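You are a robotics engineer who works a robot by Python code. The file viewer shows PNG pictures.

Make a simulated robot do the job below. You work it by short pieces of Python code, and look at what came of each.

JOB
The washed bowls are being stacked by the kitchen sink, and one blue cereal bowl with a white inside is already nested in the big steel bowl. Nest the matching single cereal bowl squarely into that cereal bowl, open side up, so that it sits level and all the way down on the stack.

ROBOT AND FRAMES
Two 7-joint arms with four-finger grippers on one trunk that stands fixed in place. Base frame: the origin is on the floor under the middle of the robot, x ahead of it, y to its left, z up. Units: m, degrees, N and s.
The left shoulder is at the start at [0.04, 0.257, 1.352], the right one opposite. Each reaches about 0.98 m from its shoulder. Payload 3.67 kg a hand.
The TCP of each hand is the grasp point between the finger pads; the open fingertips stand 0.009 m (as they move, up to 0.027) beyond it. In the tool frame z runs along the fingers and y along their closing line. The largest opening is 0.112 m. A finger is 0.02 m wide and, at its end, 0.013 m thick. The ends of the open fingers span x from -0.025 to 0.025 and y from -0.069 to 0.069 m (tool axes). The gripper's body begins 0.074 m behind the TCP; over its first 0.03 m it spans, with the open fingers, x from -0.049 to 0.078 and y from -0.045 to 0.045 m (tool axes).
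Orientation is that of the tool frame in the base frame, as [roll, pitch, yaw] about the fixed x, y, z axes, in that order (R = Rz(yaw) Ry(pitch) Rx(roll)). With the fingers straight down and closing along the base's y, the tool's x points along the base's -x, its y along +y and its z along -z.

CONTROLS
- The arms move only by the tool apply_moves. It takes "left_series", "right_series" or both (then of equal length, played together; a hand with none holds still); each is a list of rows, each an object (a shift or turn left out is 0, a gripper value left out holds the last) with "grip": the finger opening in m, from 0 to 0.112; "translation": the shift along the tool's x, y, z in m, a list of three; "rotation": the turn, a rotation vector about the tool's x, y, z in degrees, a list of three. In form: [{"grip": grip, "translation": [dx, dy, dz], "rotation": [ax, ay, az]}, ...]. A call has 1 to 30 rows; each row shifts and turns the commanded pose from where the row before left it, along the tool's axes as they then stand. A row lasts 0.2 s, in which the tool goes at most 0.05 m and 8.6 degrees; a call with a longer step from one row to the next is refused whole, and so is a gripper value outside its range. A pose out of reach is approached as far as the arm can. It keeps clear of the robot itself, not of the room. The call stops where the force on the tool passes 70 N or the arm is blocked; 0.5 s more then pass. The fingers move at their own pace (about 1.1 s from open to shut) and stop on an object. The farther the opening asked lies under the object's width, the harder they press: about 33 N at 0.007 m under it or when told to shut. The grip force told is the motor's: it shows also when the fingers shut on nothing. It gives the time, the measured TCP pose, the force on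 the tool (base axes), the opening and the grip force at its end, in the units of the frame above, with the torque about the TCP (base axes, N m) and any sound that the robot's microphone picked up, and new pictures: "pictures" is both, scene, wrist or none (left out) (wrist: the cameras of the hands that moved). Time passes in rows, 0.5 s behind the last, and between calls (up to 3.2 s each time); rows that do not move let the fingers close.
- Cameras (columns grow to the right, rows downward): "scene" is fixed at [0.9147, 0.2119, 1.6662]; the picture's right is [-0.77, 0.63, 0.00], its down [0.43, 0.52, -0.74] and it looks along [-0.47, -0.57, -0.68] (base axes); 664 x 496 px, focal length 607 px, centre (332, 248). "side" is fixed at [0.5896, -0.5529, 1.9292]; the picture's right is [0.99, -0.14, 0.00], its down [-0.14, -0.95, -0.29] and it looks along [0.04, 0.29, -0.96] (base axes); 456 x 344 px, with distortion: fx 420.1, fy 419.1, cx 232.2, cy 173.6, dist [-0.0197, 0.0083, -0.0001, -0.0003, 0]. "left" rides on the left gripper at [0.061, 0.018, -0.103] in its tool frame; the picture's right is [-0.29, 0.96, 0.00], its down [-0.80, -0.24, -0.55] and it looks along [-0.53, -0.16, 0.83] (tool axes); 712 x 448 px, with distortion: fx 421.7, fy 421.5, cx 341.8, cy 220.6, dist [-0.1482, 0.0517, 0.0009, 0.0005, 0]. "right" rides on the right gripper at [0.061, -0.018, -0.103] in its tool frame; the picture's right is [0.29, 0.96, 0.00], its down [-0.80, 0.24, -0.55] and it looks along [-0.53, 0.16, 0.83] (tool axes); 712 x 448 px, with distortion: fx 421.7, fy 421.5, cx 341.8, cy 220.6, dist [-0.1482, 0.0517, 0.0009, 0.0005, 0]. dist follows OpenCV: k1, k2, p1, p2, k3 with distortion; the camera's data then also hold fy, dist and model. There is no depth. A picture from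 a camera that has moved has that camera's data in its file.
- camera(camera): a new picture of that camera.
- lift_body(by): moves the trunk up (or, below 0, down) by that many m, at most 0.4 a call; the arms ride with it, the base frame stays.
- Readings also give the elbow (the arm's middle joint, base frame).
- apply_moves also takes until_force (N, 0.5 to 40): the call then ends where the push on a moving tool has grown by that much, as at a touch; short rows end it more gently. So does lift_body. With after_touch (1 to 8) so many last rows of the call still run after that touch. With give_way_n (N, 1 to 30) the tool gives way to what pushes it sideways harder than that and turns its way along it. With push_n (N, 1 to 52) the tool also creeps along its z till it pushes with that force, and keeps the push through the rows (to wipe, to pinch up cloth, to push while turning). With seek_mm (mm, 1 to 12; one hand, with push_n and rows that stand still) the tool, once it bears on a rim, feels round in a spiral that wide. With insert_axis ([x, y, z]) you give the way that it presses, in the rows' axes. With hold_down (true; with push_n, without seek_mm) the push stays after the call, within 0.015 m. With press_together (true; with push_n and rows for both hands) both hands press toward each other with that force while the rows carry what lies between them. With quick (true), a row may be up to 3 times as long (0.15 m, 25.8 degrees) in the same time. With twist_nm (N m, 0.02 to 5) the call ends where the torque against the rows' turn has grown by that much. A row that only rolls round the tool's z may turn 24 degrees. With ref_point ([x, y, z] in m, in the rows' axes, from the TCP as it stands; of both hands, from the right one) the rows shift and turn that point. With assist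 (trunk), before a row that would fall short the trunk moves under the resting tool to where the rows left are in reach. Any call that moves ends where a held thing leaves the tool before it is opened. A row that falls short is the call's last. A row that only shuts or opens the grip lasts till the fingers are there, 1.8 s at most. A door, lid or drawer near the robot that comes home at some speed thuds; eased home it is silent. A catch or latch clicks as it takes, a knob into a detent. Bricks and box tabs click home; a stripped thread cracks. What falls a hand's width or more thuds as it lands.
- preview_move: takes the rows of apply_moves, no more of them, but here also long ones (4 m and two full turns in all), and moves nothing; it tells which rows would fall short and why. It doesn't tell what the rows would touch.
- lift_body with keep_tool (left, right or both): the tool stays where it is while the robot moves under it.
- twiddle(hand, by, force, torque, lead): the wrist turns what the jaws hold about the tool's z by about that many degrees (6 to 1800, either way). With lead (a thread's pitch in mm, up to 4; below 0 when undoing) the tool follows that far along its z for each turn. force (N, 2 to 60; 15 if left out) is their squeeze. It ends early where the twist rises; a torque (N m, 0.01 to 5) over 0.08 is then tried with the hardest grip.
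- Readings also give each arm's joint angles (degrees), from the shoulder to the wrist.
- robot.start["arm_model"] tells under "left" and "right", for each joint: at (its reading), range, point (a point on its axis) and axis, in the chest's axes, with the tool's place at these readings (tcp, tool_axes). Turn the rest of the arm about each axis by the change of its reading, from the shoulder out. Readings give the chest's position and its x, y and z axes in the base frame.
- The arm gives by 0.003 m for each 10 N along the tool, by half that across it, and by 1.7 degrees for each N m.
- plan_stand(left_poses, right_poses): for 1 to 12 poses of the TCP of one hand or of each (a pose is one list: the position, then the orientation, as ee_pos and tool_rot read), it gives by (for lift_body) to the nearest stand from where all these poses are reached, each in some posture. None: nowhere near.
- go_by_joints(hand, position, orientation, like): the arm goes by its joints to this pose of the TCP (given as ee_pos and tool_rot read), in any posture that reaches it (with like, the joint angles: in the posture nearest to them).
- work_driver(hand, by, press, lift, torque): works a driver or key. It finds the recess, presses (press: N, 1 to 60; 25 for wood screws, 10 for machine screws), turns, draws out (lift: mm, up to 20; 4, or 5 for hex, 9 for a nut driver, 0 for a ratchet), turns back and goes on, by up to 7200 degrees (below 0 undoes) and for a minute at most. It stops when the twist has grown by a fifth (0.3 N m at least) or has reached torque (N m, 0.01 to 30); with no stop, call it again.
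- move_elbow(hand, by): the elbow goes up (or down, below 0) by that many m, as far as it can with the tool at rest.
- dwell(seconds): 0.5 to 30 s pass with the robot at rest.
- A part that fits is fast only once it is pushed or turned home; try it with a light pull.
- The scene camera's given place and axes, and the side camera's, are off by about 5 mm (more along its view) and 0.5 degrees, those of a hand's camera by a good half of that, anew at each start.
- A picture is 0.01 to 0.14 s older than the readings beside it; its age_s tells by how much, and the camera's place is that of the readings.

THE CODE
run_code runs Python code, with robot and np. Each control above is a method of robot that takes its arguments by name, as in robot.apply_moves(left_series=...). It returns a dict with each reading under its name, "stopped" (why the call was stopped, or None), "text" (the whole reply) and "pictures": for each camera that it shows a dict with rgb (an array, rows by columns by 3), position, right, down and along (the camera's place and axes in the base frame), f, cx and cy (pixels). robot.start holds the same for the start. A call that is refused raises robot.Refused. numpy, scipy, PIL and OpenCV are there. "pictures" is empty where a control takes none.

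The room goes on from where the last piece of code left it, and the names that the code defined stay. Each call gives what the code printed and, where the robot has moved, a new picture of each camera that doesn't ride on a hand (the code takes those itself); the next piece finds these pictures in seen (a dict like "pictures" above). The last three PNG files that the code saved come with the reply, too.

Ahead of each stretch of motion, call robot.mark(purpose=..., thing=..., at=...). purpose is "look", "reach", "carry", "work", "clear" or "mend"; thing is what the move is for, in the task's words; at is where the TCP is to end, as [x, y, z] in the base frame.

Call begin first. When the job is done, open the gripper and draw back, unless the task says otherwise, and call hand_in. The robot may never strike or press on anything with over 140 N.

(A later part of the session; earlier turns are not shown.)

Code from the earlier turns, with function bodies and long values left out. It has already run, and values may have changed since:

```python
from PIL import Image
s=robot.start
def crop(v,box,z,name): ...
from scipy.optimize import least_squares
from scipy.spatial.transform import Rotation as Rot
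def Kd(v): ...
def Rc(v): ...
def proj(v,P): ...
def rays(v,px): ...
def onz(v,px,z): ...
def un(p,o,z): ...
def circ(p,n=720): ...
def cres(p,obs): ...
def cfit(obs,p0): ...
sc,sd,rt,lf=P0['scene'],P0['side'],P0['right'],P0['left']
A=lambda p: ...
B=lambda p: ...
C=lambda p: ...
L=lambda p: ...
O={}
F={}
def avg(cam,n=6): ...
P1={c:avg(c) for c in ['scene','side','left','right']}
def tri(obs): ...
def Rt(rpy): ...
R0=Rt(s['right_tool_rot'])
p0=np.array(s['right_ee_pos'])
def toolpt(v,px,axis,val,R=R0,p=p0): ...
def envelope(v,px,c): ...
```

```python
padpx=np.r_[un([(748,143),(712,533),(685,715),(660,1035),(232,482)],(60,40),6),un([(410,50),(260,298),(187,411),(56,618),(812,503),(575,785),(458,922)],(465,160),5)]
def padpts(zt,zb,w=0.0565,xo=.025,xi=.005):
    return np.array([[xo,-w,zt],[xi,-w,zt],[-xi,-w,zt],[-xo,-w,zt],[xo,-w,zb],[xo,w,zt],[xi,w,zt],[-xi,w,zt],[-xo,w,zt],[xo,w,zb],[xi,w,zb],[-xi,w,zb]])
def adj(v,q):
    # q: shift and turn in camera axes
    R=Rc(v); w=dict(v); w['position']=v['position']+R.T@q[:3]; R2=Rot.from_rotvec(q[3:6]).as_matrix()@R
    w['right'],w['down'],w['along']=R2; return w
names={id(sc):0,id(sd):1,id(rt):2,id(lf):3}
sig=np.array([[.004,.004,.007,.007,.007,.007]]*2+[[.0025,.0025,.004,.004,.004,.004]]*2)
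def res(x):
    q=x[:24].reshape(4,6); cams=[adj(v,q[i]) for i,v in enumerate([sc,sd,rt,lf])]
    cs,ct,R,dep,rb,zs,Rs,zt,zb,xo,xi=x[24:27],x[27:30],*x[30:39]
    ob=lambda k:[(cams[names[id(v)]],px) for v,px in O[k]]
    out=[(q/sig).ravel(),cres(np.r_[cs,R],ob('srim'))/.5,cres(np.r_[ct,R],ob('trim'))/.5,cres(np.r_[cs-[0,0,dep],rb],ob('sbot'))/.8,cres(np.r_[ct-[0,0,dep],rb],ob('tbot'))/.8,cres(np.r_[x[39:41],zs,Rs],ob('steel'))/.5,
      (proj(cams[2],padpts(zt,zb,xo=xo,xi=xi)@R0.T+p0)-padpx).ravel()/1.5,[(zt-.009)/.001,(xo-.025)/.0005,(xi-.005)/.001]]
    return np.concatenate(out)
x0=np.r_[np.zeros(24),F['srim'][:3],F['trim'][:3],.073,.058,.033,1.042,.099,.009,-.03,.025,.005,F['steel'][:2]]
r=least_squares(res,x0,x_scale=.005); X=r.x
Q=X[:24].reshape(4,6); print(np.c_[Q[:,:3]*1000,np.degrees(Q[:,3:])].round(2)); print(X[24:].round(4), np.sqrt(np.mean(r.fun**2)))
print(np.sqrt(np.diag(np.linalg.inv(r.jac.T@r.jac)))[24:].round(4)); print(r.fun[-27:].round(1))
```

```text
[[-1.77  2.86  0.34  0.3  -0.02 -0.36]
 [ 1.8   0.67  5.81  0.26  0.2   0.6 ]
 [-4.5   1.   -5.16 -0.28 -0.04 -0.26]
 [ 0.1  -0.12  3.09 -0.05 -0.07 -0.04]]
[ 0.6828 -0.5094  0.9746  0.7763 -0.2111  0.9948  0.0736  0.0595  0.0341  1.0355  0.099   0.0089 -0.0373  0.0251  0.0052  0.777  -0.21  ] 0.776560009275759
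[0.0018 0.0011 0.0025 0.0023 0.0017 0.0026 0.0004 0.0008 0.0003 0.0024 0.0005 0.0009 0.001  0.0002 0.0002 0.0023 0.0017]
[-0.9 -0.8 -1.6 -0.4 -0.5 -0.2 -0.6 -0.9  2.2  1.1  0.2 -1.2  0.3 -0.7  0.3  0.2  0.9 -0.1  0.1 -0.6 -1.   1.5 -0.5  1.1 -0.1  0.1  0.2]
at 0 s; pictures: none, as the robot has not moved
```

```python
from PIL import ImageDraw
CI={'scene':0,'side':1,'right':2,'left':3}
def cal(v,name): return adj(v,Q[CI[name]])
def overlay(v,box,z,curves,name):
    im=Image.fromarray(v['rgb']).crop(box); im=im.resize((im.width*z,im.height*z),Image.BICUBIC); d=ImageDraw.Draw(im)
    for Pw,col in curves:
        for q in (proj(v,Pw)+0.5-np.array(box[:2]))*z: d.ellipse([q[0]-1,q[1]-1,q[0]+1,q[1]+1],fill=col)
    im.save(name)
cs=X[24:27].copy(); ct=X[27:30].copy()
sil=[(cal(sc,'scene'),un([(70,480),(92,540),(135,597),(200,657),(290,712),(380,742),(460,749),(830,555),(862,495),(893,410),(909,320)],(108,225),9)),
     (cal(rt,'right'),un([(76,450),(88,375),(130,295),(200,218),(290,152),(400,104),(510,88),(620,105),(720,152),(810,222),(885,310),(938,400),(954,490)],(240,195),7))]
dd=np.linspace(0,0.064,65)
def prof(p): return p[0]-p[1]*dd-p[2]*dd**2-p[3]*dd**3
def sres(p):
    o=[]
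    for v,px in sil:
        rr=np.array([np.linalg.norm(onz(v,px,cs[2]-d)[:,:2]-cs[:2],axis=1) for d in dd]); o+=list((rr-prof(p)[:,None]).min(0)*1000)
    return np.array(o)
for cub in (0,1):
    r=least_squares(lambda p:np.r_[sres(p),p[3]*(100 if not cub else .002)],[.074,.1,7,0],x_scale=[.001,.1,1,10]); print(r.x,r.fun.round(1)); print(prof(r.x)[::5].round(4)); print(np.degrees(np.arctan(-np.gradient(prof(r.x),dd)))[::5].round())
def graspR(th,al):
    th,al=np.radians([th,al]); u=np.array([np.cos(th),np.sin(th),0]); Z=np.array([0,0,1.])
    z=-np.cos(al)*Z-np.sin(al)*u; y=-np.cos(al)*u+np.sin(al)*Z; return np.c_[np.cross(y,z),y,z],u
def rows_from(p,R,poses,grips=None):
    rows=[]
    for i,(q,S) in enumerate(poses):
        row={'translation':(R.T@(q-p)).tolist(),'rotation':np.degrees(Rot.from_matrix(R.T@S).as_rotvec()).tolist()}
        if grips is not None and grips[i] is not None: row['grip']=float(grips[i])
        rows.append(row); p,R=q,S
    return rows
def slerp(Ra,Rb,t): return Ra@Rot.from_rotvec(Rot.from_matrix(Ra.T@Rb).as_rotvec()*t).as_matrix()
def bez(Pts,t):
    Pts=[np.array(p,float) for p in Pts]
    while len(Pts)>1: Pts=[a*(1-t)+b*t for a,b in zip(Pts,Pts[1:])]
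    return Pts[0]
ease=lambda t:t*t*(3-2*t)
```

```text
[0.07516445 0.1551301  6.30263228 0.00000231] [-0.2  0.7  0.9  1.1  1.2  0.7 -1.  -1.1 -1.3 -1.1 -0.5 -0.1  0.5  0.7  0.3  0.4  0.9  1.2  0.5 -0.8 -1.5 -1.2  0.  -0.1  0. ]
[0.0752 0.0742 0.073  0.0714 0.0695 0.0673 0.0648 0.062  0.0589 0.0554 0.0517 0.0476 0.0432]
[ 9. 12. 16. 19. 22. 25. 28. 31. 33. 36. 38. 40. 42.]
[ 0.07533278  0.27266512 -0.2634067  89.45255453] [-0.4  0.6  1.3  1.2  1.   0.5 -0.5 -1.4 -1.3 -0.7 -0.6 -0.3  0.4  0.7  0.8  0.4  0.7  0.9  0.2 -1.  -1.3 -0.8 -0.1 -0.3  0.2]
[0.0753 0.074  0.0725 0.071  0.0693 0.0673 0.065  0.0623 0.0591 0.0554 0.0512 0.0463 0.0406]
[15. 15. 16. 18. 20. 23. 26. 30. 34. 38. 43. 47. 50.]
at 0 s; pictures: none, as the robot has not moved
```

```python
Rg,u=graspR(190,14)
pg=cs+u*0.0708-Rg[:,2]*0.011
pre=pg-Rg[:,2]*0.055
pp=ct+[0,0,0.017]+u*0.0708-Rg[:,2]*0.011
print(pg,pre,pp,Rot.from_matrix(Rg).as_euler('xyz',degrees=True))
n=14
poses=[(bez([p0,pre-Rg[:,2]*0.12,pre],ease(t)),slerp(R0,Rg,ease(t))) for t in np.arange(1,n+1)/n]
rows=rows_from(p0,R0,poses,[0.036]*n)
print(max(np.linalg.norm(r['translation']) for r in rows),max(np.linalg.norm(r['rotation']) for r in rows))
print(robot.preview_move(right_series=rows)['text'])
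print(robot.preview_move(right_series=rows_from(p0,R0,poses+[(pg,Rg),(pg+[0,0,.16],Rg),(pp+[0,0,.12],Rg),(pp,Rg)]))['text'])
c0,c1,c2,c3=cal(sc,'scene'),cal(sd,'side'),cal(rt,'right'),cal(lf,'left')
print('rack top corner',tri([(c0,(240,282)),(c1,(236,214)),(c2,(443,275))]))
print('door corner',tri([(c0,(147,222)),(c1,(319,80))]))
```

```text
[ 0.61049784 -0.52217807  0.98531617] [ 0.59739428 -0.52448858  1.03868243] [ 0.70393009 -0.2238233   1.02247018] [166.   0. 100.]
0.0306450635592687 8.621922147604748
every row is in reach
every row is in reach
rack top corner (array([ 0.6241, -0.3696,  1.0057]), [0.0035, 0.0003, 0.0036])
door corner (array([ 0.7795, -0.2232,  1.304 ]), [0.0004, 0.0004])
at 0 s; pictures: scene, side
```

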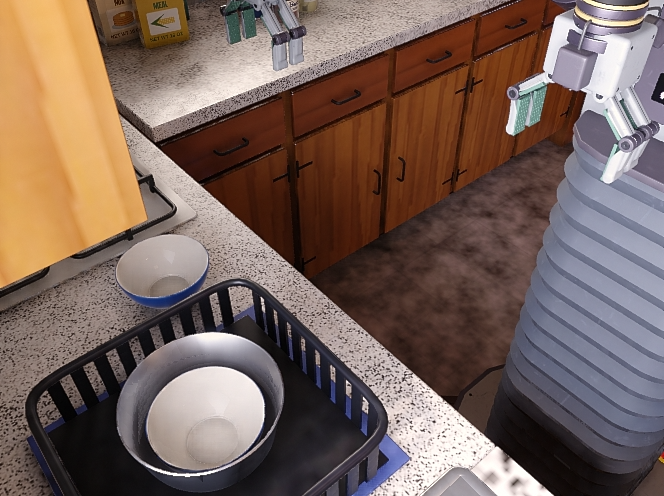

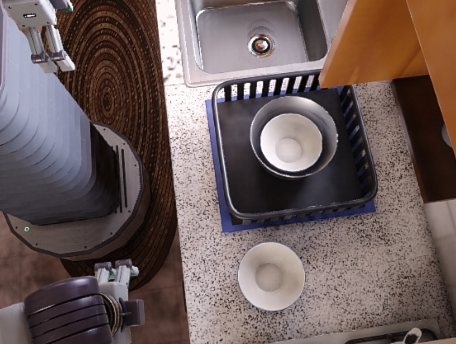

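```python
n=15
poses=[(bez([p0,pre-Rg[:,2]*0.12,pre],ease(t)),slerp(R0,Rg,ease(t))) for t in np.arange(1,n+1)/n]
rows=rows_from(p0,R0,poses,[0.036]*n)
robot.mark(purpose='reach',thing='single cereal bowl',at=pg.round(4).tolist())
r1=robot.apply_moves(right_series=rows,pictures='wrist'); print(r1['text'])
W1=avg('right',4); crop(W1,(0,0,712,448),2,'a.png')
overlay(cal(W1,'right'),(0,0,712,448),2,[(circ(np.r_[cs,.0736],90),'red'),(circ(np.r_[cs-[0,0,.0595],.034],60),'red')],'b.png')
```

```text
t: 4.1
left_ee_pos: [0.3468, -0.0616, 1.2876]
left_tool_rot: [179.9, -0.1, -179.9]
left_ft_force: [-0.1, -0.4, 0.2]
left_moment: [0.01, 0.01, 0.0]
left_gripper_width: 0.112
left_grip_force: 0.1
left_joint angles: [109.4, 18.8, -83.4, 114.3, -68.0, 93.8, -82.6]
left_elbow: [0.3613, 0.3402, 1.4706]
right_ee_pos: [0.5966, -0.5234, 1.0382]
right_tool_rot: [165.8, 0.1, 100.0]
right_ft_force: [0.1, -0.1, 1.1]
right_moment: [-0.04, 0.01, -0.02]
right_gripper_width: 0.0359
right_grip_force: 0.1
right_joint angles: [23.6, 59.1, -14.5, 90.2, 61.7, -86.8, 87.6]
right_elbow: [0.1421, -0.5537, 1.1929]
right joints allow a turn about the tool's z of: [150.0, -260.0]
trunk travel left (down, up): [-0.471, 0.042]
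chest position: [0.0063, -0.0021, 1.3532]
chest axes: [[1.0, 0.0, -0.0041], [0.0, 1.0, 0.002], [0.0041, -0.002, 1.0]]
at 4 s; pictures: scene, side, a.png, b.png
```

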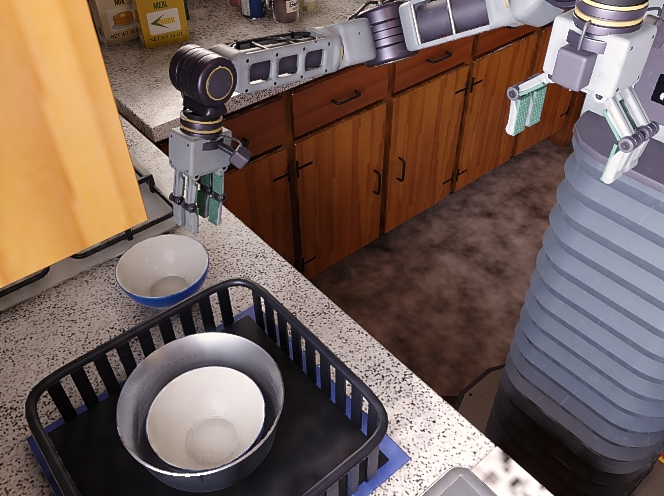

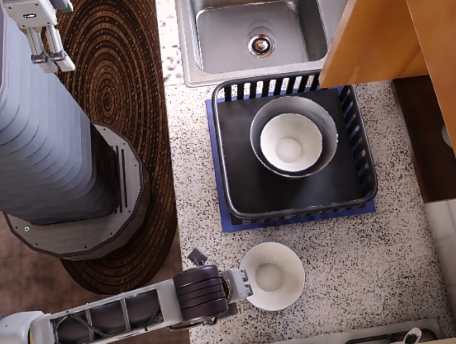

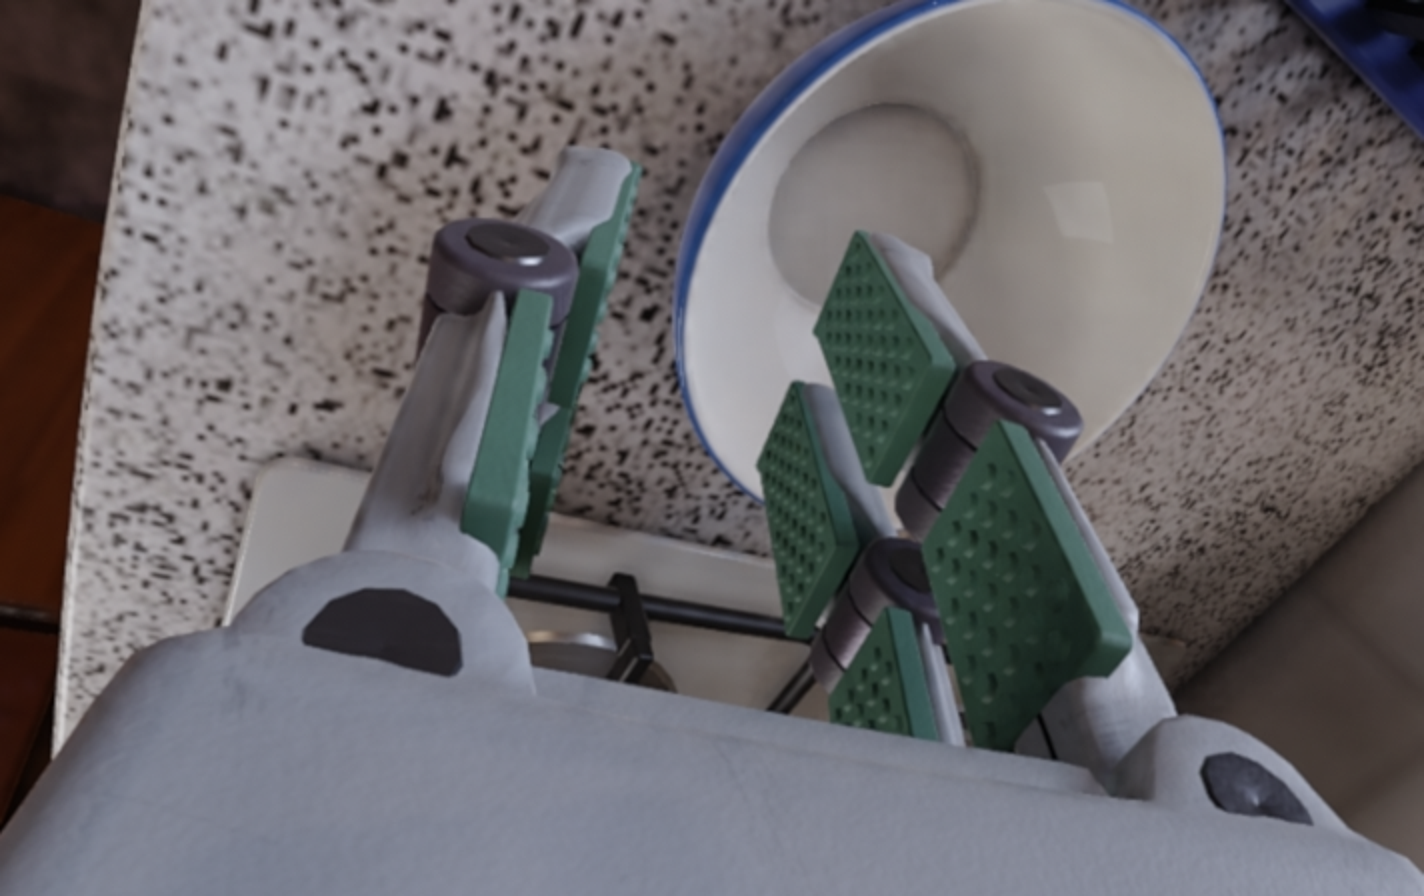

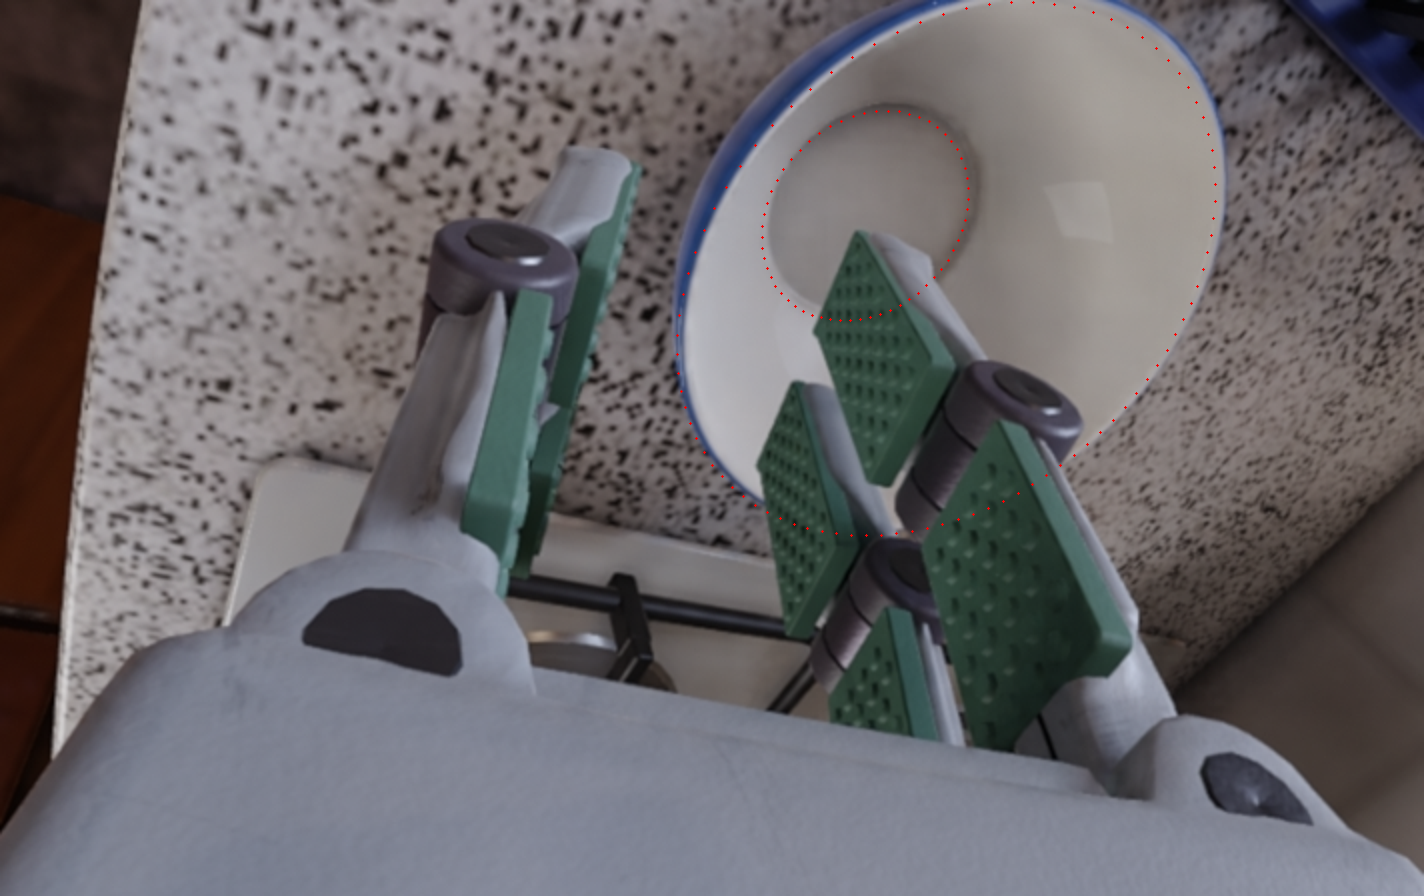

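```python
R1=Rt(r1['right_tool_rot']);p1=np.array(r1['right_ee_pos'])
w_rim=un([(684,320),(697,255),(730,184),(780,118),(850,55),(930,10),(1110,2),(1170,42),(1208,102),(1223,180),(1211,270),(1172,355),(1110,428),(755,496),(715,457),(690,400)],(0,0),2)
w_bot=un([(768,225),(783,165),(830,118),(895,103),(950,122),(979,185),(962,245),(800,297)],(0,0),2)
w_pad=un([(858,231),(813,332),(793,381),(756,465),(936,368),(873,484),(838,545),(786,634),(640,165)],(0,0),2)
def res2(x):
    v=adj(W1,x[12:18]); cs=x[24:27]; R,dep,rb,zs,Rs,zt,zb,xo,xi=x[30:39]; e=x[41]; w=0.0185
    Pp=np.array([[xo,w,zt+e],[xi,w,zt+e],[-xi,w,zt+e],[-xo,w,zt+e],[xo,w,zb+e],[xi,w,zb+e],[-xi,w,zb+e],[-xo,w,zb+e],[xo,-w,zt+e]])
    return np.r_[res(x),cres(np.r_[cs,R],[(v,w_rim)])/.8,cres(np.r_[cs-[0,0,dep],rb],[(v,w_bot)])/1.5,(proj(v,Pp@R1.T+p1)-w_pad).ravel()/1.5,(zt+e-.027)/.001]
r=least_squares(res2,np.r_[X,0.018],x_scale=.005); X2=r.x
Q=X2[:24].reshape(4,6); print(np.c_[Q[:,:3]*1000,np.degrees(Q[:,3:])].round(2)); print(X2[24:].round(4), np.sqrt(np.mean(r.fun**2)))
print(np.sqrt(np.diag(np.linalg.inv(r.jac.T@r.jac)))[24:].round(4)); print(r.fun[-43:].round(1))
cs=X2[24:27].copy(); ct=X2[27:30].copy()
v=cal(W1,'right')
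print('knuckles, pivots',toolpt(v,un([(507,241),(1029,388),(435,238),(577,265),(385,640),(1257,795)],(0,0),2),0,0.026,R1,p1))
sil=[(cal(sc,'scene'),sil[0][1]),(cal(rt,'right'),sil[1][1]),(v,un([(675,320),(679,250),(700,180),(740,112),(800,54),(870,12),(683,400)],(0,0),2))]
for cub in (0,1):
    r=least_squares(lambda p:np.r_[sres(p),p[3]*(100 if not cub else .002)],[.074,.1,7,0],x_scale=[.001,.1,1,10]); print(r.x,r.fun.round(1)); print(prof(r.x)[::5].round(4)); print(np.degrees(np.arctan(-np.gradient(prof(r.x),dd)))[::5].round())
```

```text
[[-1.03  2.41  0.33  0.25 -0.05 -0.38]
 [ 1.54 -0.05  6.73  0.17  0.22  0.58]
 [-5.65  1.38 -5.6  -0.09 -0.43 -0.26]
 [ 0.55  0.53  2.24  0.01 -0.11 -0.02]]
[ 0.682  -0.507   0.978   0.7753 -0.2098  0.9978  0.0734  0.0591  0.0341  1.0383  0.0987  0.0078 -0.0384  0.0249  0.0053  0.776  -0.2088  0.0206] 0.9292346840199862
[0.0006 0.0003 0.0011 0.0015 0.0011 0.0015 0.0002 0.0006 0.0002 0.0014 0.0004 0.0007 0.0008 0.0002 0.0002 0.0014 0.0011 0.0003]
[ 0.2  0.7  0.3 -0.5 -0.1  1.   0.9 -0.7 -1.8 -1.3  0.8  2.1  1.3 -0.8  0.1 -0.2 -0.7  0.9  1.  -0.1  0.6  1.3  0.7 -1.3 -0.1  0.8  0.9  0.4  0.6  0.5  1.1  0.1 -3.1 -1.5 -3.3  1.2 -1.7  0.3 -0.9
  1.8  1.8  1.5  1.4]
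knuckles, pivots [[ 0.026  -0.033  -0.0188]
 [ 0.026   0.032  -0.0187]
 [ 0.026  -0.04   -0.0231]
 [ 0.026  -0.0249 -0.0203]
 [ 0.026  -0.0297 -0.0764]
 [ 0.026   0.0281 -0.0764]]
[0.07482463 0.09337119 7.76492982 0.00000031] [-0.2  0.7  0.5  0.5  0.8  0.7 -0.4 -1.5 -1.9 -1.6 -0.5 -0.   0.7  0.6 -0.1 -0.2  0.4  0.8  0.  -1.5 -2.3 -1.9 -0.2 -0.2 -0.3  0.8  1.5  1.9  1.6  1.2  0.1  0. ]
[0.0748 0.0742 0.0731 0.0717 0.0699 0.0676 0.065  0.062  0.0587 0.0549 0.0507 0.0462 0.0413]
[ 6. 10. 14. 18. 22. 26. 29. 32. 36. 38. 41. 43. 46.]
[ 0.07486412  0.11703784  6.30540434 21.52213639] [-0.2  0.7  0.6  0.5  0.7  0.7 -0.3 -1.6 -1.9 -1.6 -0.5 -0.1  0.6  0.7 -0.  -0.2  0.4  0.7 -0.1 -1.5 -2.2 -1.8 -0.2 -0.3 -0.2  0.8  1.5  1.9  1.6  1.3  0.1  0. ]
[0.0749 0.0741 0.073  0.0716 0.0698 0.0677 0.0651 0.0621 0.0587 0.0549 0.0506 0.0458 0.0405]
[ 7. 10. 14. 18. 22. 25. 29. 33. 36. 39. 42. 45. 48.]
at 4 s; pictures: none, as the robot has not moved
```

```python
print(toolpt(v,un([(640,165),(610,150),(567,148),(557,175),(540,195),(518,217)],(0,0),2),0,0.024,R1,p1))
print(toolpt(v,un([(858,231),(895,237),(930,257),(935,282),(960,320),(985,358)],(0,0),2),0,0.024,R1,p1))
print(toolpt(cal(rt,'right'),un([(748,143),(650,92),(465,85),(400,150),(220,240),(30,345)],(60,40),6),0,0.024))
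S1=avg('scene',4); crop(S1,(140,30,280,250),5,'a.png')
crop(W1,(330,0,480,150),7,'b.png')
```

```text
[[ 0.024  -0.0194  0.0333]
 [ 0.024  -0.0248  0.0372]
 [ 0.024  -0.0316  0.0311]
 [ 0.024  -0.0313  0.0156]
 [ 0.024  -0.0323  0.0049]
 [ 0.024  -0.0336 -0.0054]]
[[ 0.024   0.0198  0.0331]
 [ 0.024   0.0278  0.0368]
 [ 0.024   0.0333  0.0312]
 [ 0.024   0.0304  0.018 ]
 [ 0.024   0.0304  0.0038]
 [ 0.024   0.0305 -0.0081]]
[[ 0.024  -0.0564  0.0089]
 [ 0.024  -0.0624  0.0128]
 [ 0.024  -0.0689  0.0069]
 [ 0.024  -0.0673 -0.0037]
 [ 0.024  -0.0679 -0.0179]
 [ 0.024  -0.068  -0.0305]]
at 4 s; pictures: a.png, b.png
```

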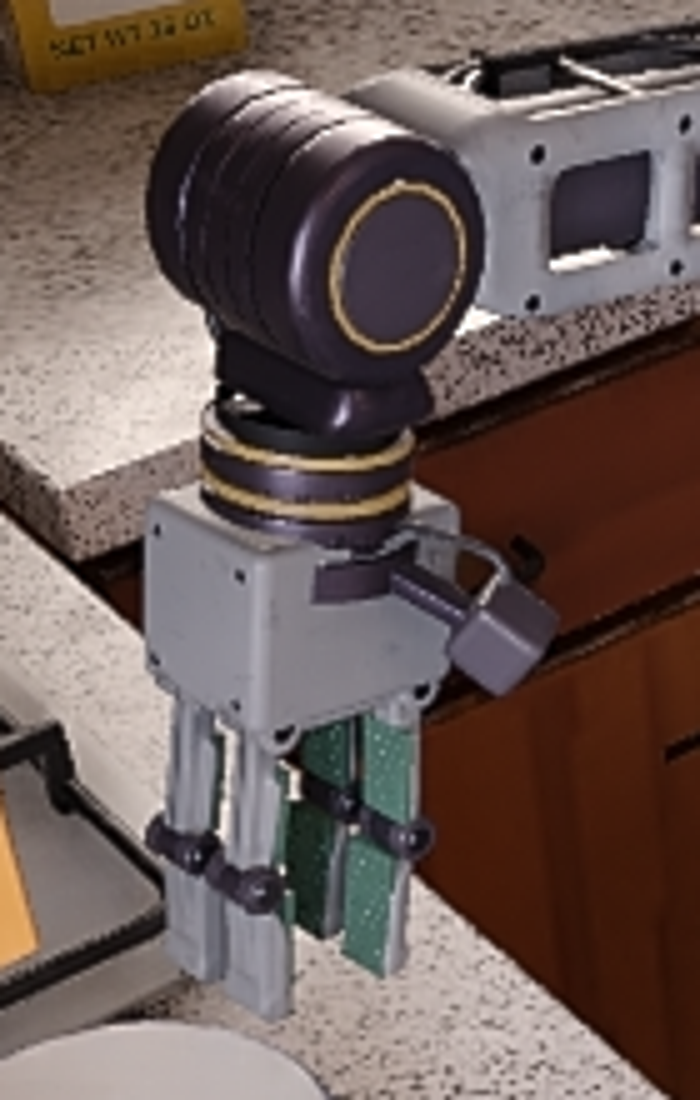

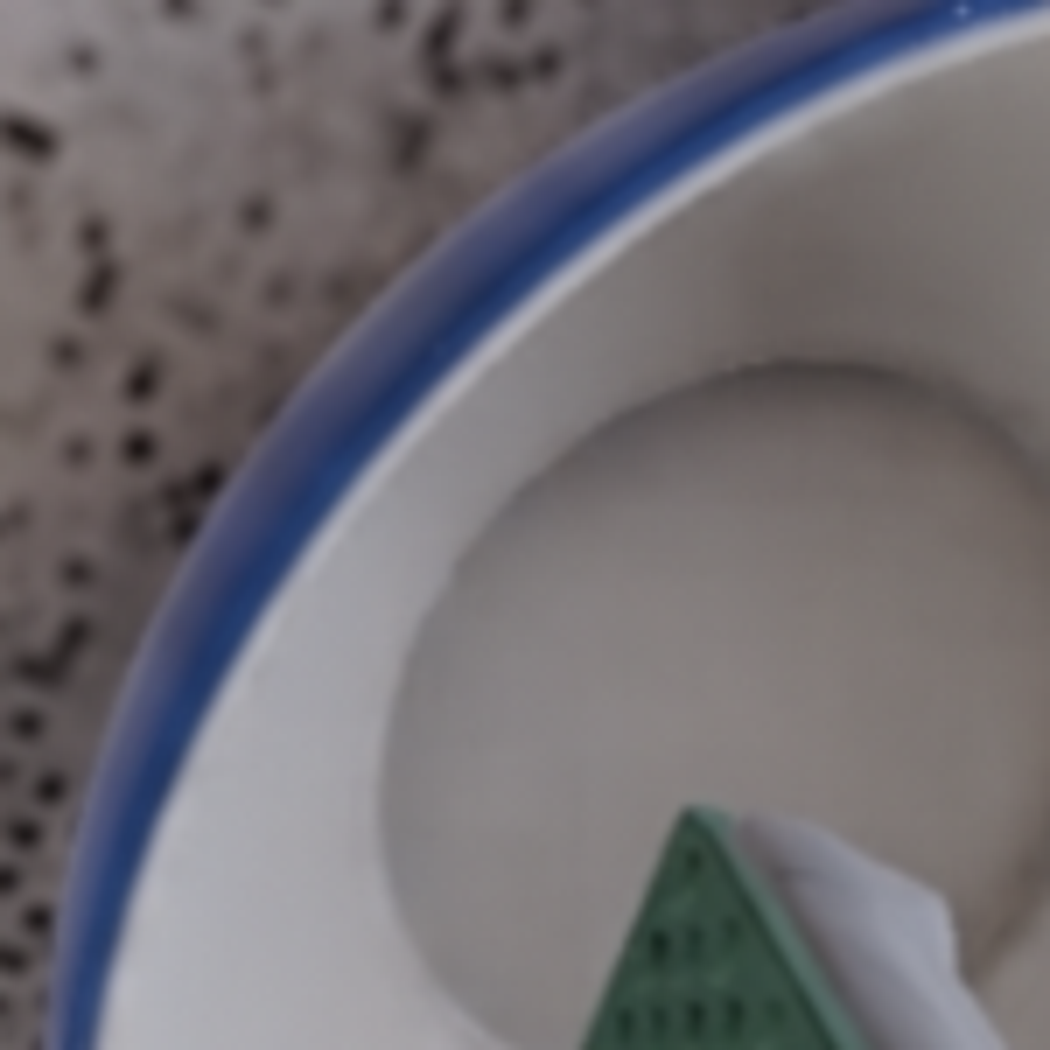

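```python
def pose(r): return np.array(r['right_ee_pos']),Rt(r['right_tool_rot'])
def brief(r): print({k:r[k] for k in r if k.startswith('right') or k in('t','stopped')})
Rg,u=graspR(190,13)
pg=cs+u*0.071-Rg[:,2]*0.0135
n=5
poses=[(p1+(pg-p1)*ease(t),slerp(R1,Rg,ease(t))) for t in np.arange(1,n+1)/n]
rows=rows_from(p1,R1,poses,[0.026]*n)+[{'grip':0.026},{'grip':0.0}]
robot.mark(purpose='reach',thing='single cereal bowl',at=pg.round(4).tolist())
r2=robot.apply_moves(right_series=rows); brief(r2); print(pg)
W2=avg('right',4)
overlay(cal(W2,'right'),(0,0,712,448),2,[(circ(np.r_[cs,.0734],90),'red'),(circ(np.r_[cs-[0,0,.0591],.034],60),'red')],'b.png')
S2=avg('scene',4); crop(S2,(100,170,260,320),6,'a.png')
```

```text
{'stopped': None, 't': 6.2, 'right_ee_pos': [0.6103, -0.5198, 0.9926], 'right_tool_rot': [166.4, -0.3, 100.1], 'right_ft_force': [0.6, -0.1, 1.3], 'right_mean force': [0.38, -0.17, 0.41], 'right_moment': [0.02, -0.23, -0.04], 'right_gripper_width': 0.0086, 'right_grip_force': 33.1, 'right_joint angles': [24.6, 55.2, -17.4, 84.9, 58.7, -83.6, 85.6], 'right_elbow': [0.1537, -0.5388, 1.1716], "right joints allow a turn about the tool's z of": [150.0, -260.0]}
[ 0.60913424 -0.51986875  0.99115995]
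at 6 s; pictures: scene, side, b.png, a.png
```

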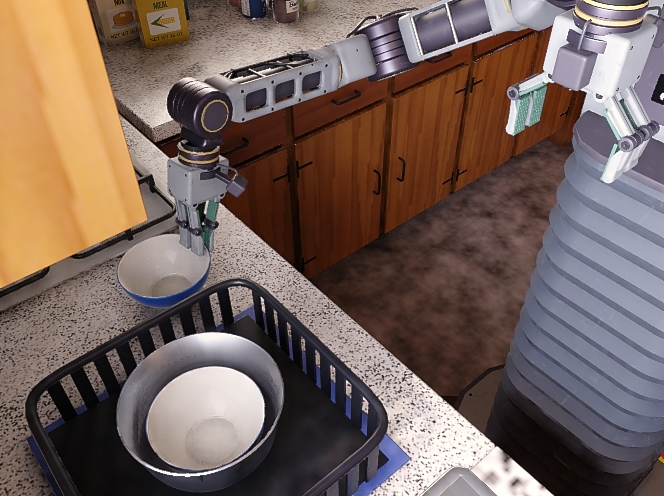

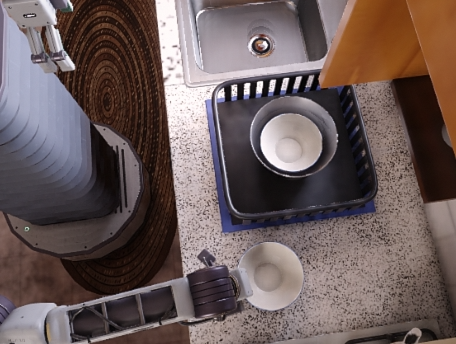

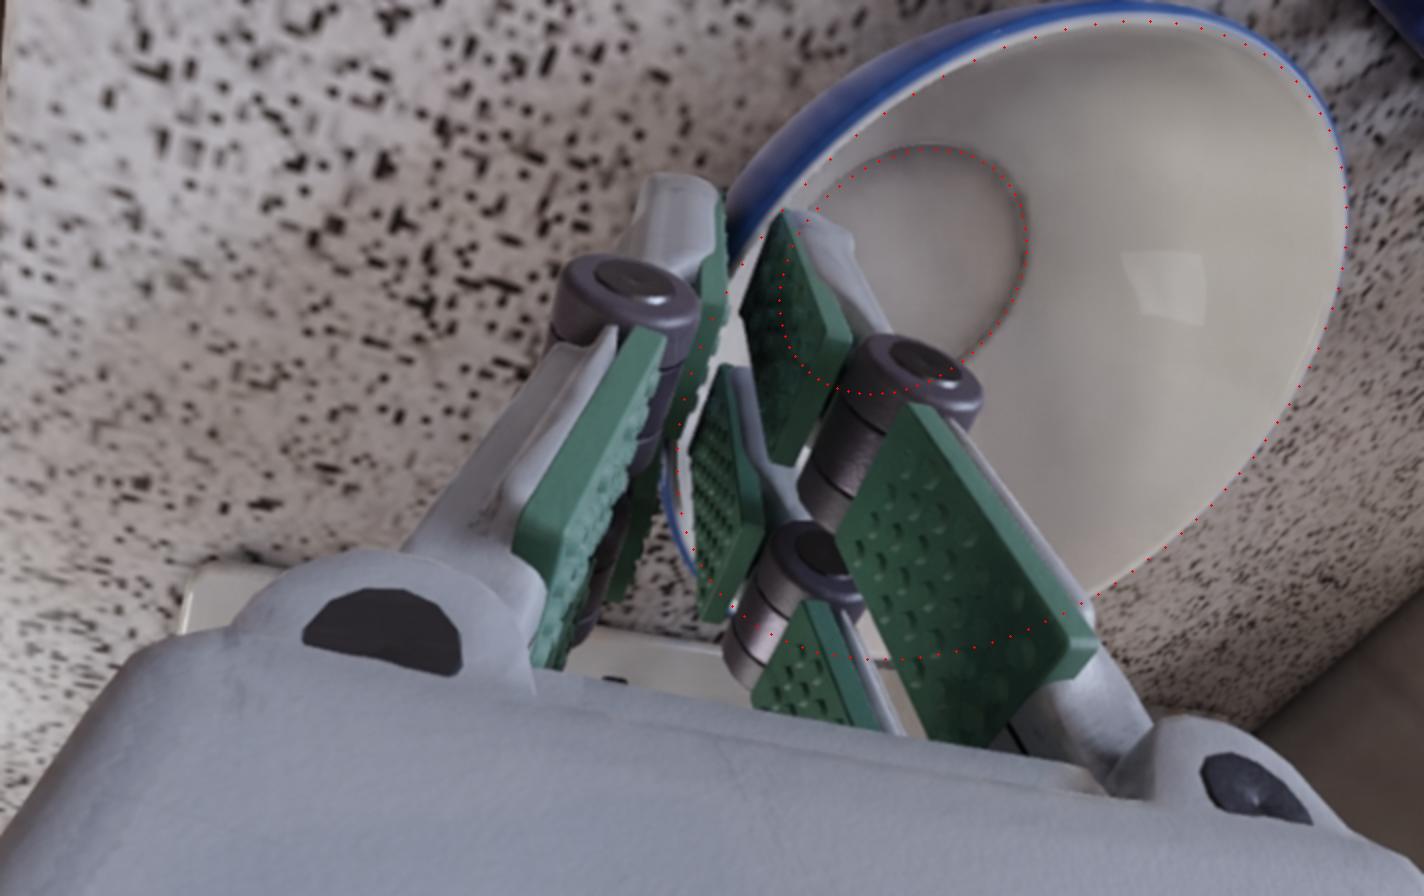

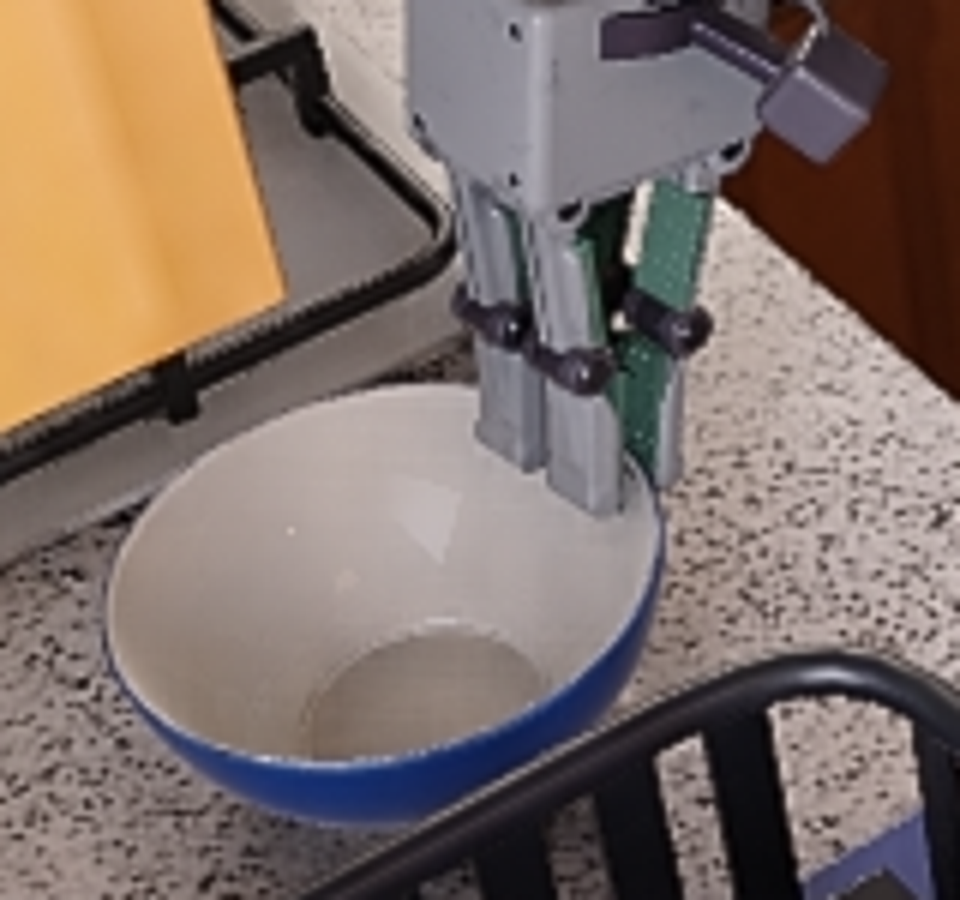

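```python
pc,Rcmd=pg.copy(),Rg.copy()
n=4
poses=[(pc+np.array([0,0,0.05])*ease(t),Rcmd) for t in np.arange(1,n+1)/n]
robot.mark(purpose='carry',thing='single cereal bowl',at=(ct+[0,0,.017]+u*.071-Rg[:,2]*.0135).round(4).tolist())
r3=robot.apply_moves(right_series=rows_from(pc,Rcmd,poses)); brief(r3); pc,Rcmd=poses[-1]
W3=avg('right',4); crop(W3,(0,0,712,448),2,'b.png')
S3=avg('scene',4); crop(S3,(100,150,260,300),6,'a.png')
D3=avg('side',4); crop(D3,(220,230,320,330),8,'c.png')
```

```text
{'stopped': None, 't': 7.4, 'right_ee_pos': [0.6087, -0.5191, 1.0424], 'right_tool_rot': [167.3, 0.0, 100.0], 'right_ft_force': [-0.4, 0.2, -2.9], 'right_moment': [-0.06, 0.2, 0.02], 'right_gripper_width': 0.0085, 'right_grip_force': 33.1, 'right_joint angles': [28.1, 56.5, -16.5, 87.2, 59.9, -89.8, 86.8], 'right_elbow': [0.1633, -0.5433, 1.1888], "right joints allow a turn about the tool's z of": [150.0, -260.0]}
at 7 s; pictures: scene, side, b.png, a.png, c.png
```

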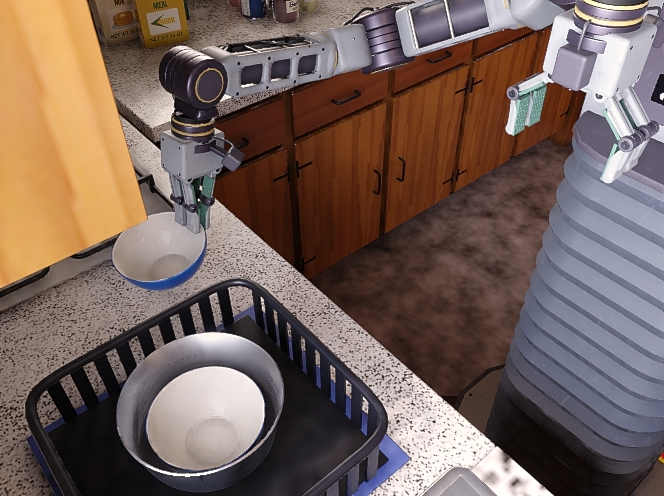

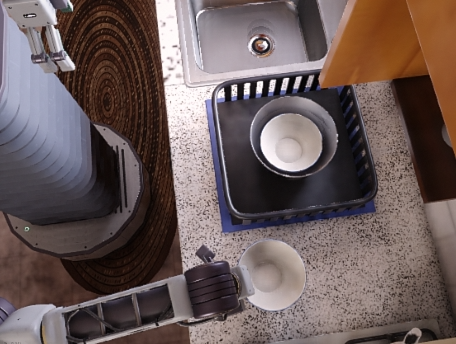

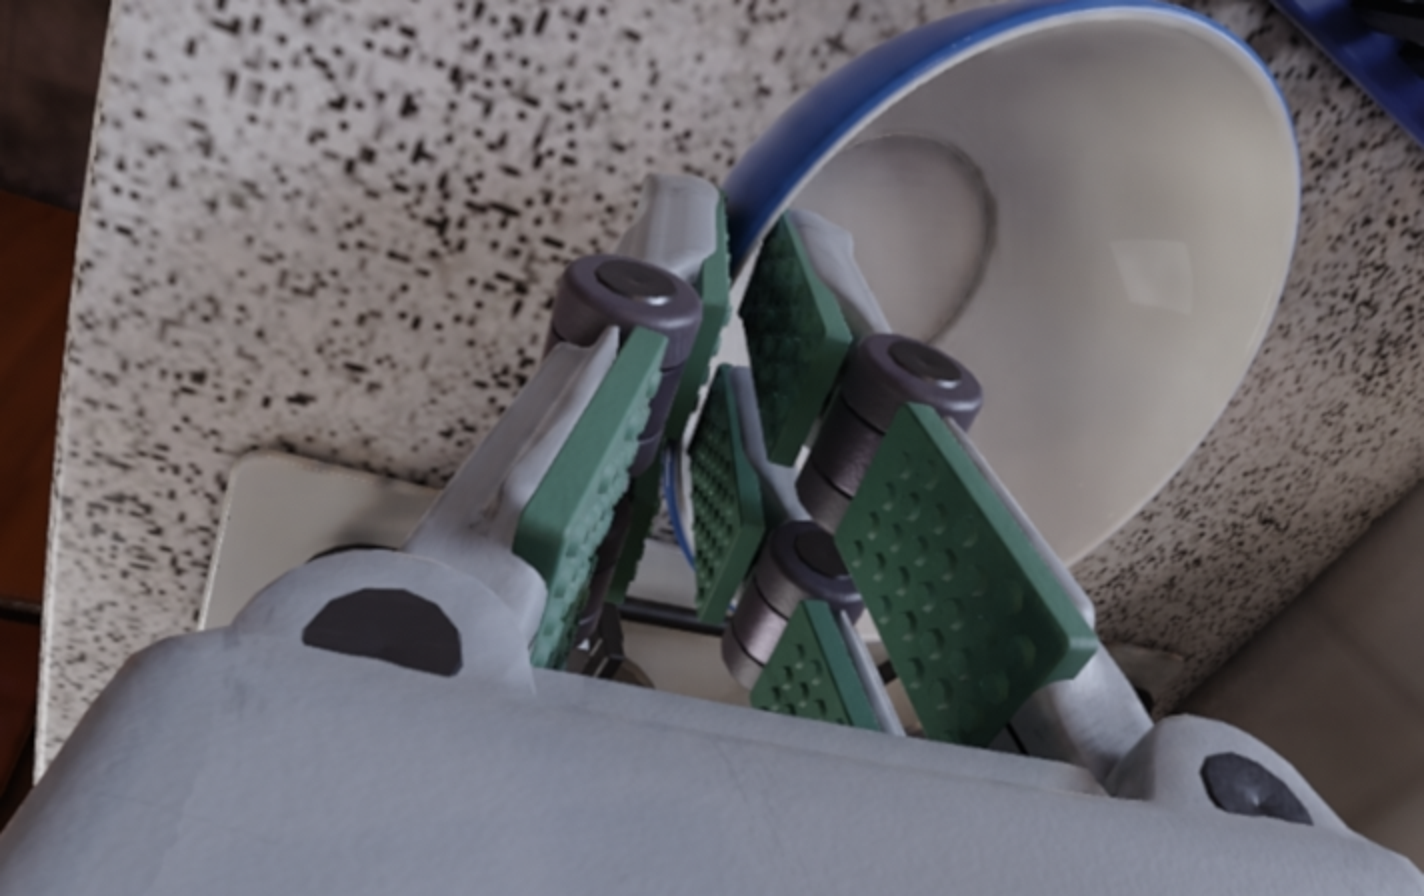

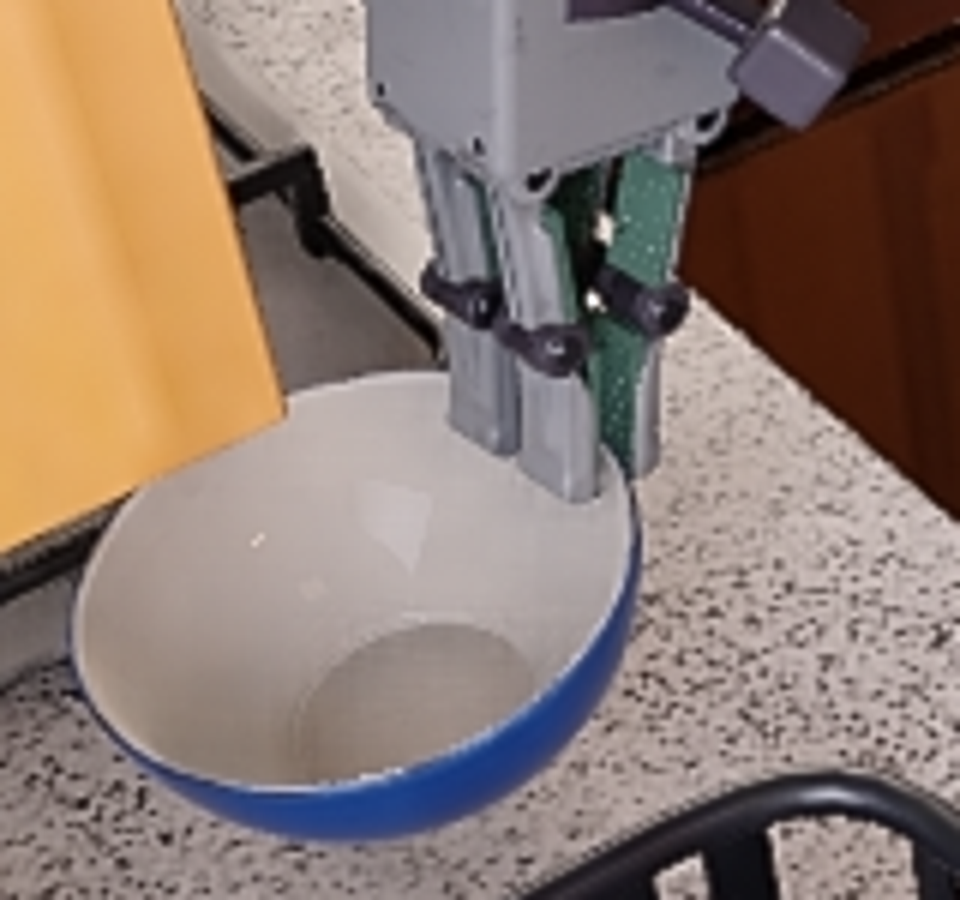

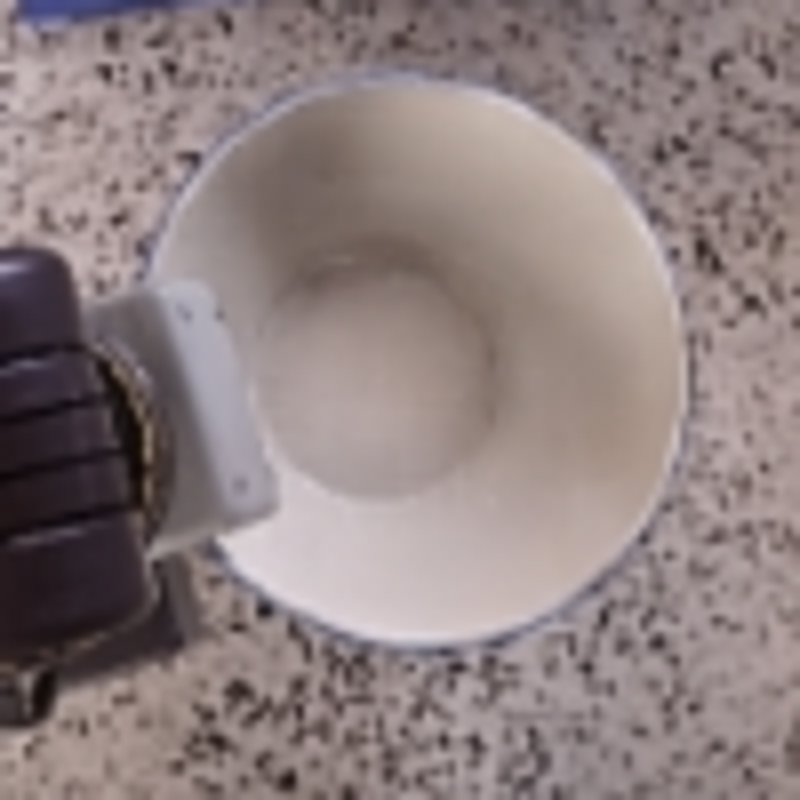

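```python
RB,DEP,RF=0.0734,0.0591,0.0341
def bowlfit(rims,bots,x0):
    def f(x):
        nrm=Rot.from_rotvec([x[3],x[4],0]).apply([0,0,1])
        return np.r_[cres(np.r_[x[:3],RB,x[3:]],rims),0.5*cres(np.r_[x[:3]-DEP*nrm,RF,x[3:]],bots) if bots else []]
    r=least_squares(f,x0,x_scale=.01); print('centre',r.x[:3].round(4),'tilt',np.degrees(r.x[3:]).round(1),'rms',np.sqrt(np.mean(r.fun**2)).round(2)); return r.x
w3r=un([(735,285),(765,228),(820,155),(900,85),(990,32),(1080,7),(1160,7),(1230,38),(1280,105),(1298,190),(1285,290),(1240,400),(1170,492),(1080,560),(675,470),(681,530)],(0,0),2)
w3b=un([(850,146),(905,134),(965,158),(996,220),(980,285),(935,338)],(0,0),2)
rims=[(cal(W3,'right'),w3r),(cal(S3,'scene'),un([(300,393),(370,373),(435,372),(630,490),(632,560),(590,640),(510,718),(400,772),(290,791),(190,778),(115,728),(75,650),(90,565),(130,505)],(100,150),6)),(cal(D3,'side'),un([(152,265),(205,165),(300,95),(410,78),(540,118),(640,215),(686,360),(655,500),(560,605),(430,645),(300,615),(225,555)],(220,230),8))]
bots=[(cal(W3,'right'),w3b),(cal(S3,'scene'),un([(298,735),(330,665),(430,622),(500,638),(535,675)],(100,150),6)),(cal(D3,'side'),un([(497,375),(378,498),(375,257),(280,455)],(220,230),8))]
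b3=bowlfit(rims,bots,np.r_[cs+[0,0,.045],0,.1]); bowlfit(rims[:1],bots[:1],b3); bowlfit(rims[1:],bots[1:],b3)
p3,R3=pose(r3)
bc_t=R3.T@(b3[:3]-p3); bn_t=R3.T@Rot.from_rotvec([b3[3],b3[4],0]).apply([0,0,1]); print(bc_t,bn_t,np.degrees(np.arcsin(bn_t[1])))
Ct=(circ(np.r_[b3[:3],RB,b3[3:]])-p3)@R3; print('rim at grip',Ct[np.argmin(Ct[:,1])])
```

```text
centre [ 0.68   -0.5052  1.0218] tilt [-3.   5.9] rms 1.11
centre [ 0.6797 -0.5052  1.0224] tilt [-3.4  6. ] rms 1.53
centre [ 0.6793 -0.5062  1.0195] tilt [-1.7  6.9] rms 0.28
[0.00131919 0.06633066 0.03606825] [ 0.03426242  0.32567869 -0.9448595 ] 19.006698047718327
rim at grip [ 0.0020981  -0.00306756  0.01217598]
at 7 s; pictures: none, as the robot has not moved
```

```python
bowlfit([(cal(W1,'right'),w_rim)],[(cal(W1,'right'),w_bot)],np.r_[cs,.001,.001])
nm={id(sc):'scene',id(sd):'side',id(rt):'right',id(lf):'left'}
ob=lambda k:[(cal(v,nm[id(v)]),px) for v,px in O[k]][:2]
bowlfit(ob('srim'),ob('sbot'),np.r_[cs,.001,.001]); bt0=bowlfit(ob('trim'),ob('tbot'),np.r_[ct,.001,.001])
nrm=Rot.from_rotvec(np.radians([-2.2,6.5,0])).apply([0,0,1])
Rlev=Rot.align_vectors([[0,0,1]],[nrm])[0].as_matrix()
Rp=Rlev@Rcmd; Rp_meas=Rlev@R3; off=p3-pc
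def tcp_for(c): return c-Rp_meas@bc_t-off
hover=tcp_for(np.r_[ct[:2],1.065]); print(hover,Rot.from_matrix(Rp).as_euler('xyz',degrees=True))
ctrl=[pc,pc+[0,0,0.13],np.r_[(pc[:2]+hover[:2])/2,1.18],np.r_[hover[:2],1.19],np.r_[hover[:2],1.16],hover]
T=np.linspace(0,1,400); path=np.array([bez(ctrl,t) for t in T]); sl=np.r_[0,np.cumsum(np.linalg.norm(np.diff(path,axis=0),axis=1))]; print(sl[-1])
n=18
poses=[]
for t in np.arange(1,n+1)/n:
    q=np.array([np.interp(ease(t)*sl[-1],sl,path[:,i]) for i in range(3)]); S=slerp(Rcmd,Rp,ease(min(1,t*2))); poses.append((q,S))
    c=q+S@bc_t; print(c.round(3),'bottom',round(c[2]-.066,3),'dist',round(np.linalg.norm(c[:2]-ct[:2]),3))
rows=rows_from(pc,Rcmd,poses); print(robot.preview_move(right_series=rows)['text'])
```

```text
centre [ 0.6823 -0.5071  0.9776] tilt [-0.1 -0.5] rms 0.68
centre [ 0.682  -0.507   0.9781] tilt [ 0.2 -0.1] rms 0.31
centre [ 0.7753 -0.2097  0.9979] tilt [0.3 0. ] rms 0.32
[ 0.70259953 -0.2250775   1.07561277] [160.21598368  -1.03544078 100.06137325]
0.4390987782510623
[ 0.681 -0.506  1.025] bottom 0.959 dist 0.311
[ 0.681 -0.505  1.037] bottom 0.971 dist 0.31
[ 0.682 -0.502  1.055] bottom 0.989 dist 0.306
[ 0.685 -0.493  1.078] bottom 1.012 dist 0.297
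[ 0.691 -0.477  1.101] bottom 1.035 dist 0.28
[ 0.699 -0.453  1.121] bottom 1.055 dist 0.255
[ 0.708 -0.424  1.137] bottom 1.071 dist 0.225
[ 0.718 -0.392  1.148] bottom 1.082 dist 0.191
[ 0.729 -0.358  1.156] bottom 1.09 dist 0.155
[ 0.74  -0.323  1.159] bottom 1.093 dist 0.119
[ 0.751 -0.289  1.159] bottom 1.093 dist 0.083
[ 0.761 -0.258  1.154] bottom 1.088 dist 0.05
[ 0.769 -0.231  1.141] bottom 1.075 dist 0.022
[ 0.774 -0.216  1.119] bottom 1.053 dist 0.006
[ 0.776 -0.211  1.097] bottom 1.031 dist 0.002
[ 0.776 -0.211  1.079] bottom 1.013 dist 0.001
[ 0.776 -0.211  1.068] bottom 1.002 dist 0.001
[ 0.776 -0.211  1.064] bottom 0.998 dist 0.001
every row is in reach
at 7 s; pictures: scene, side
```

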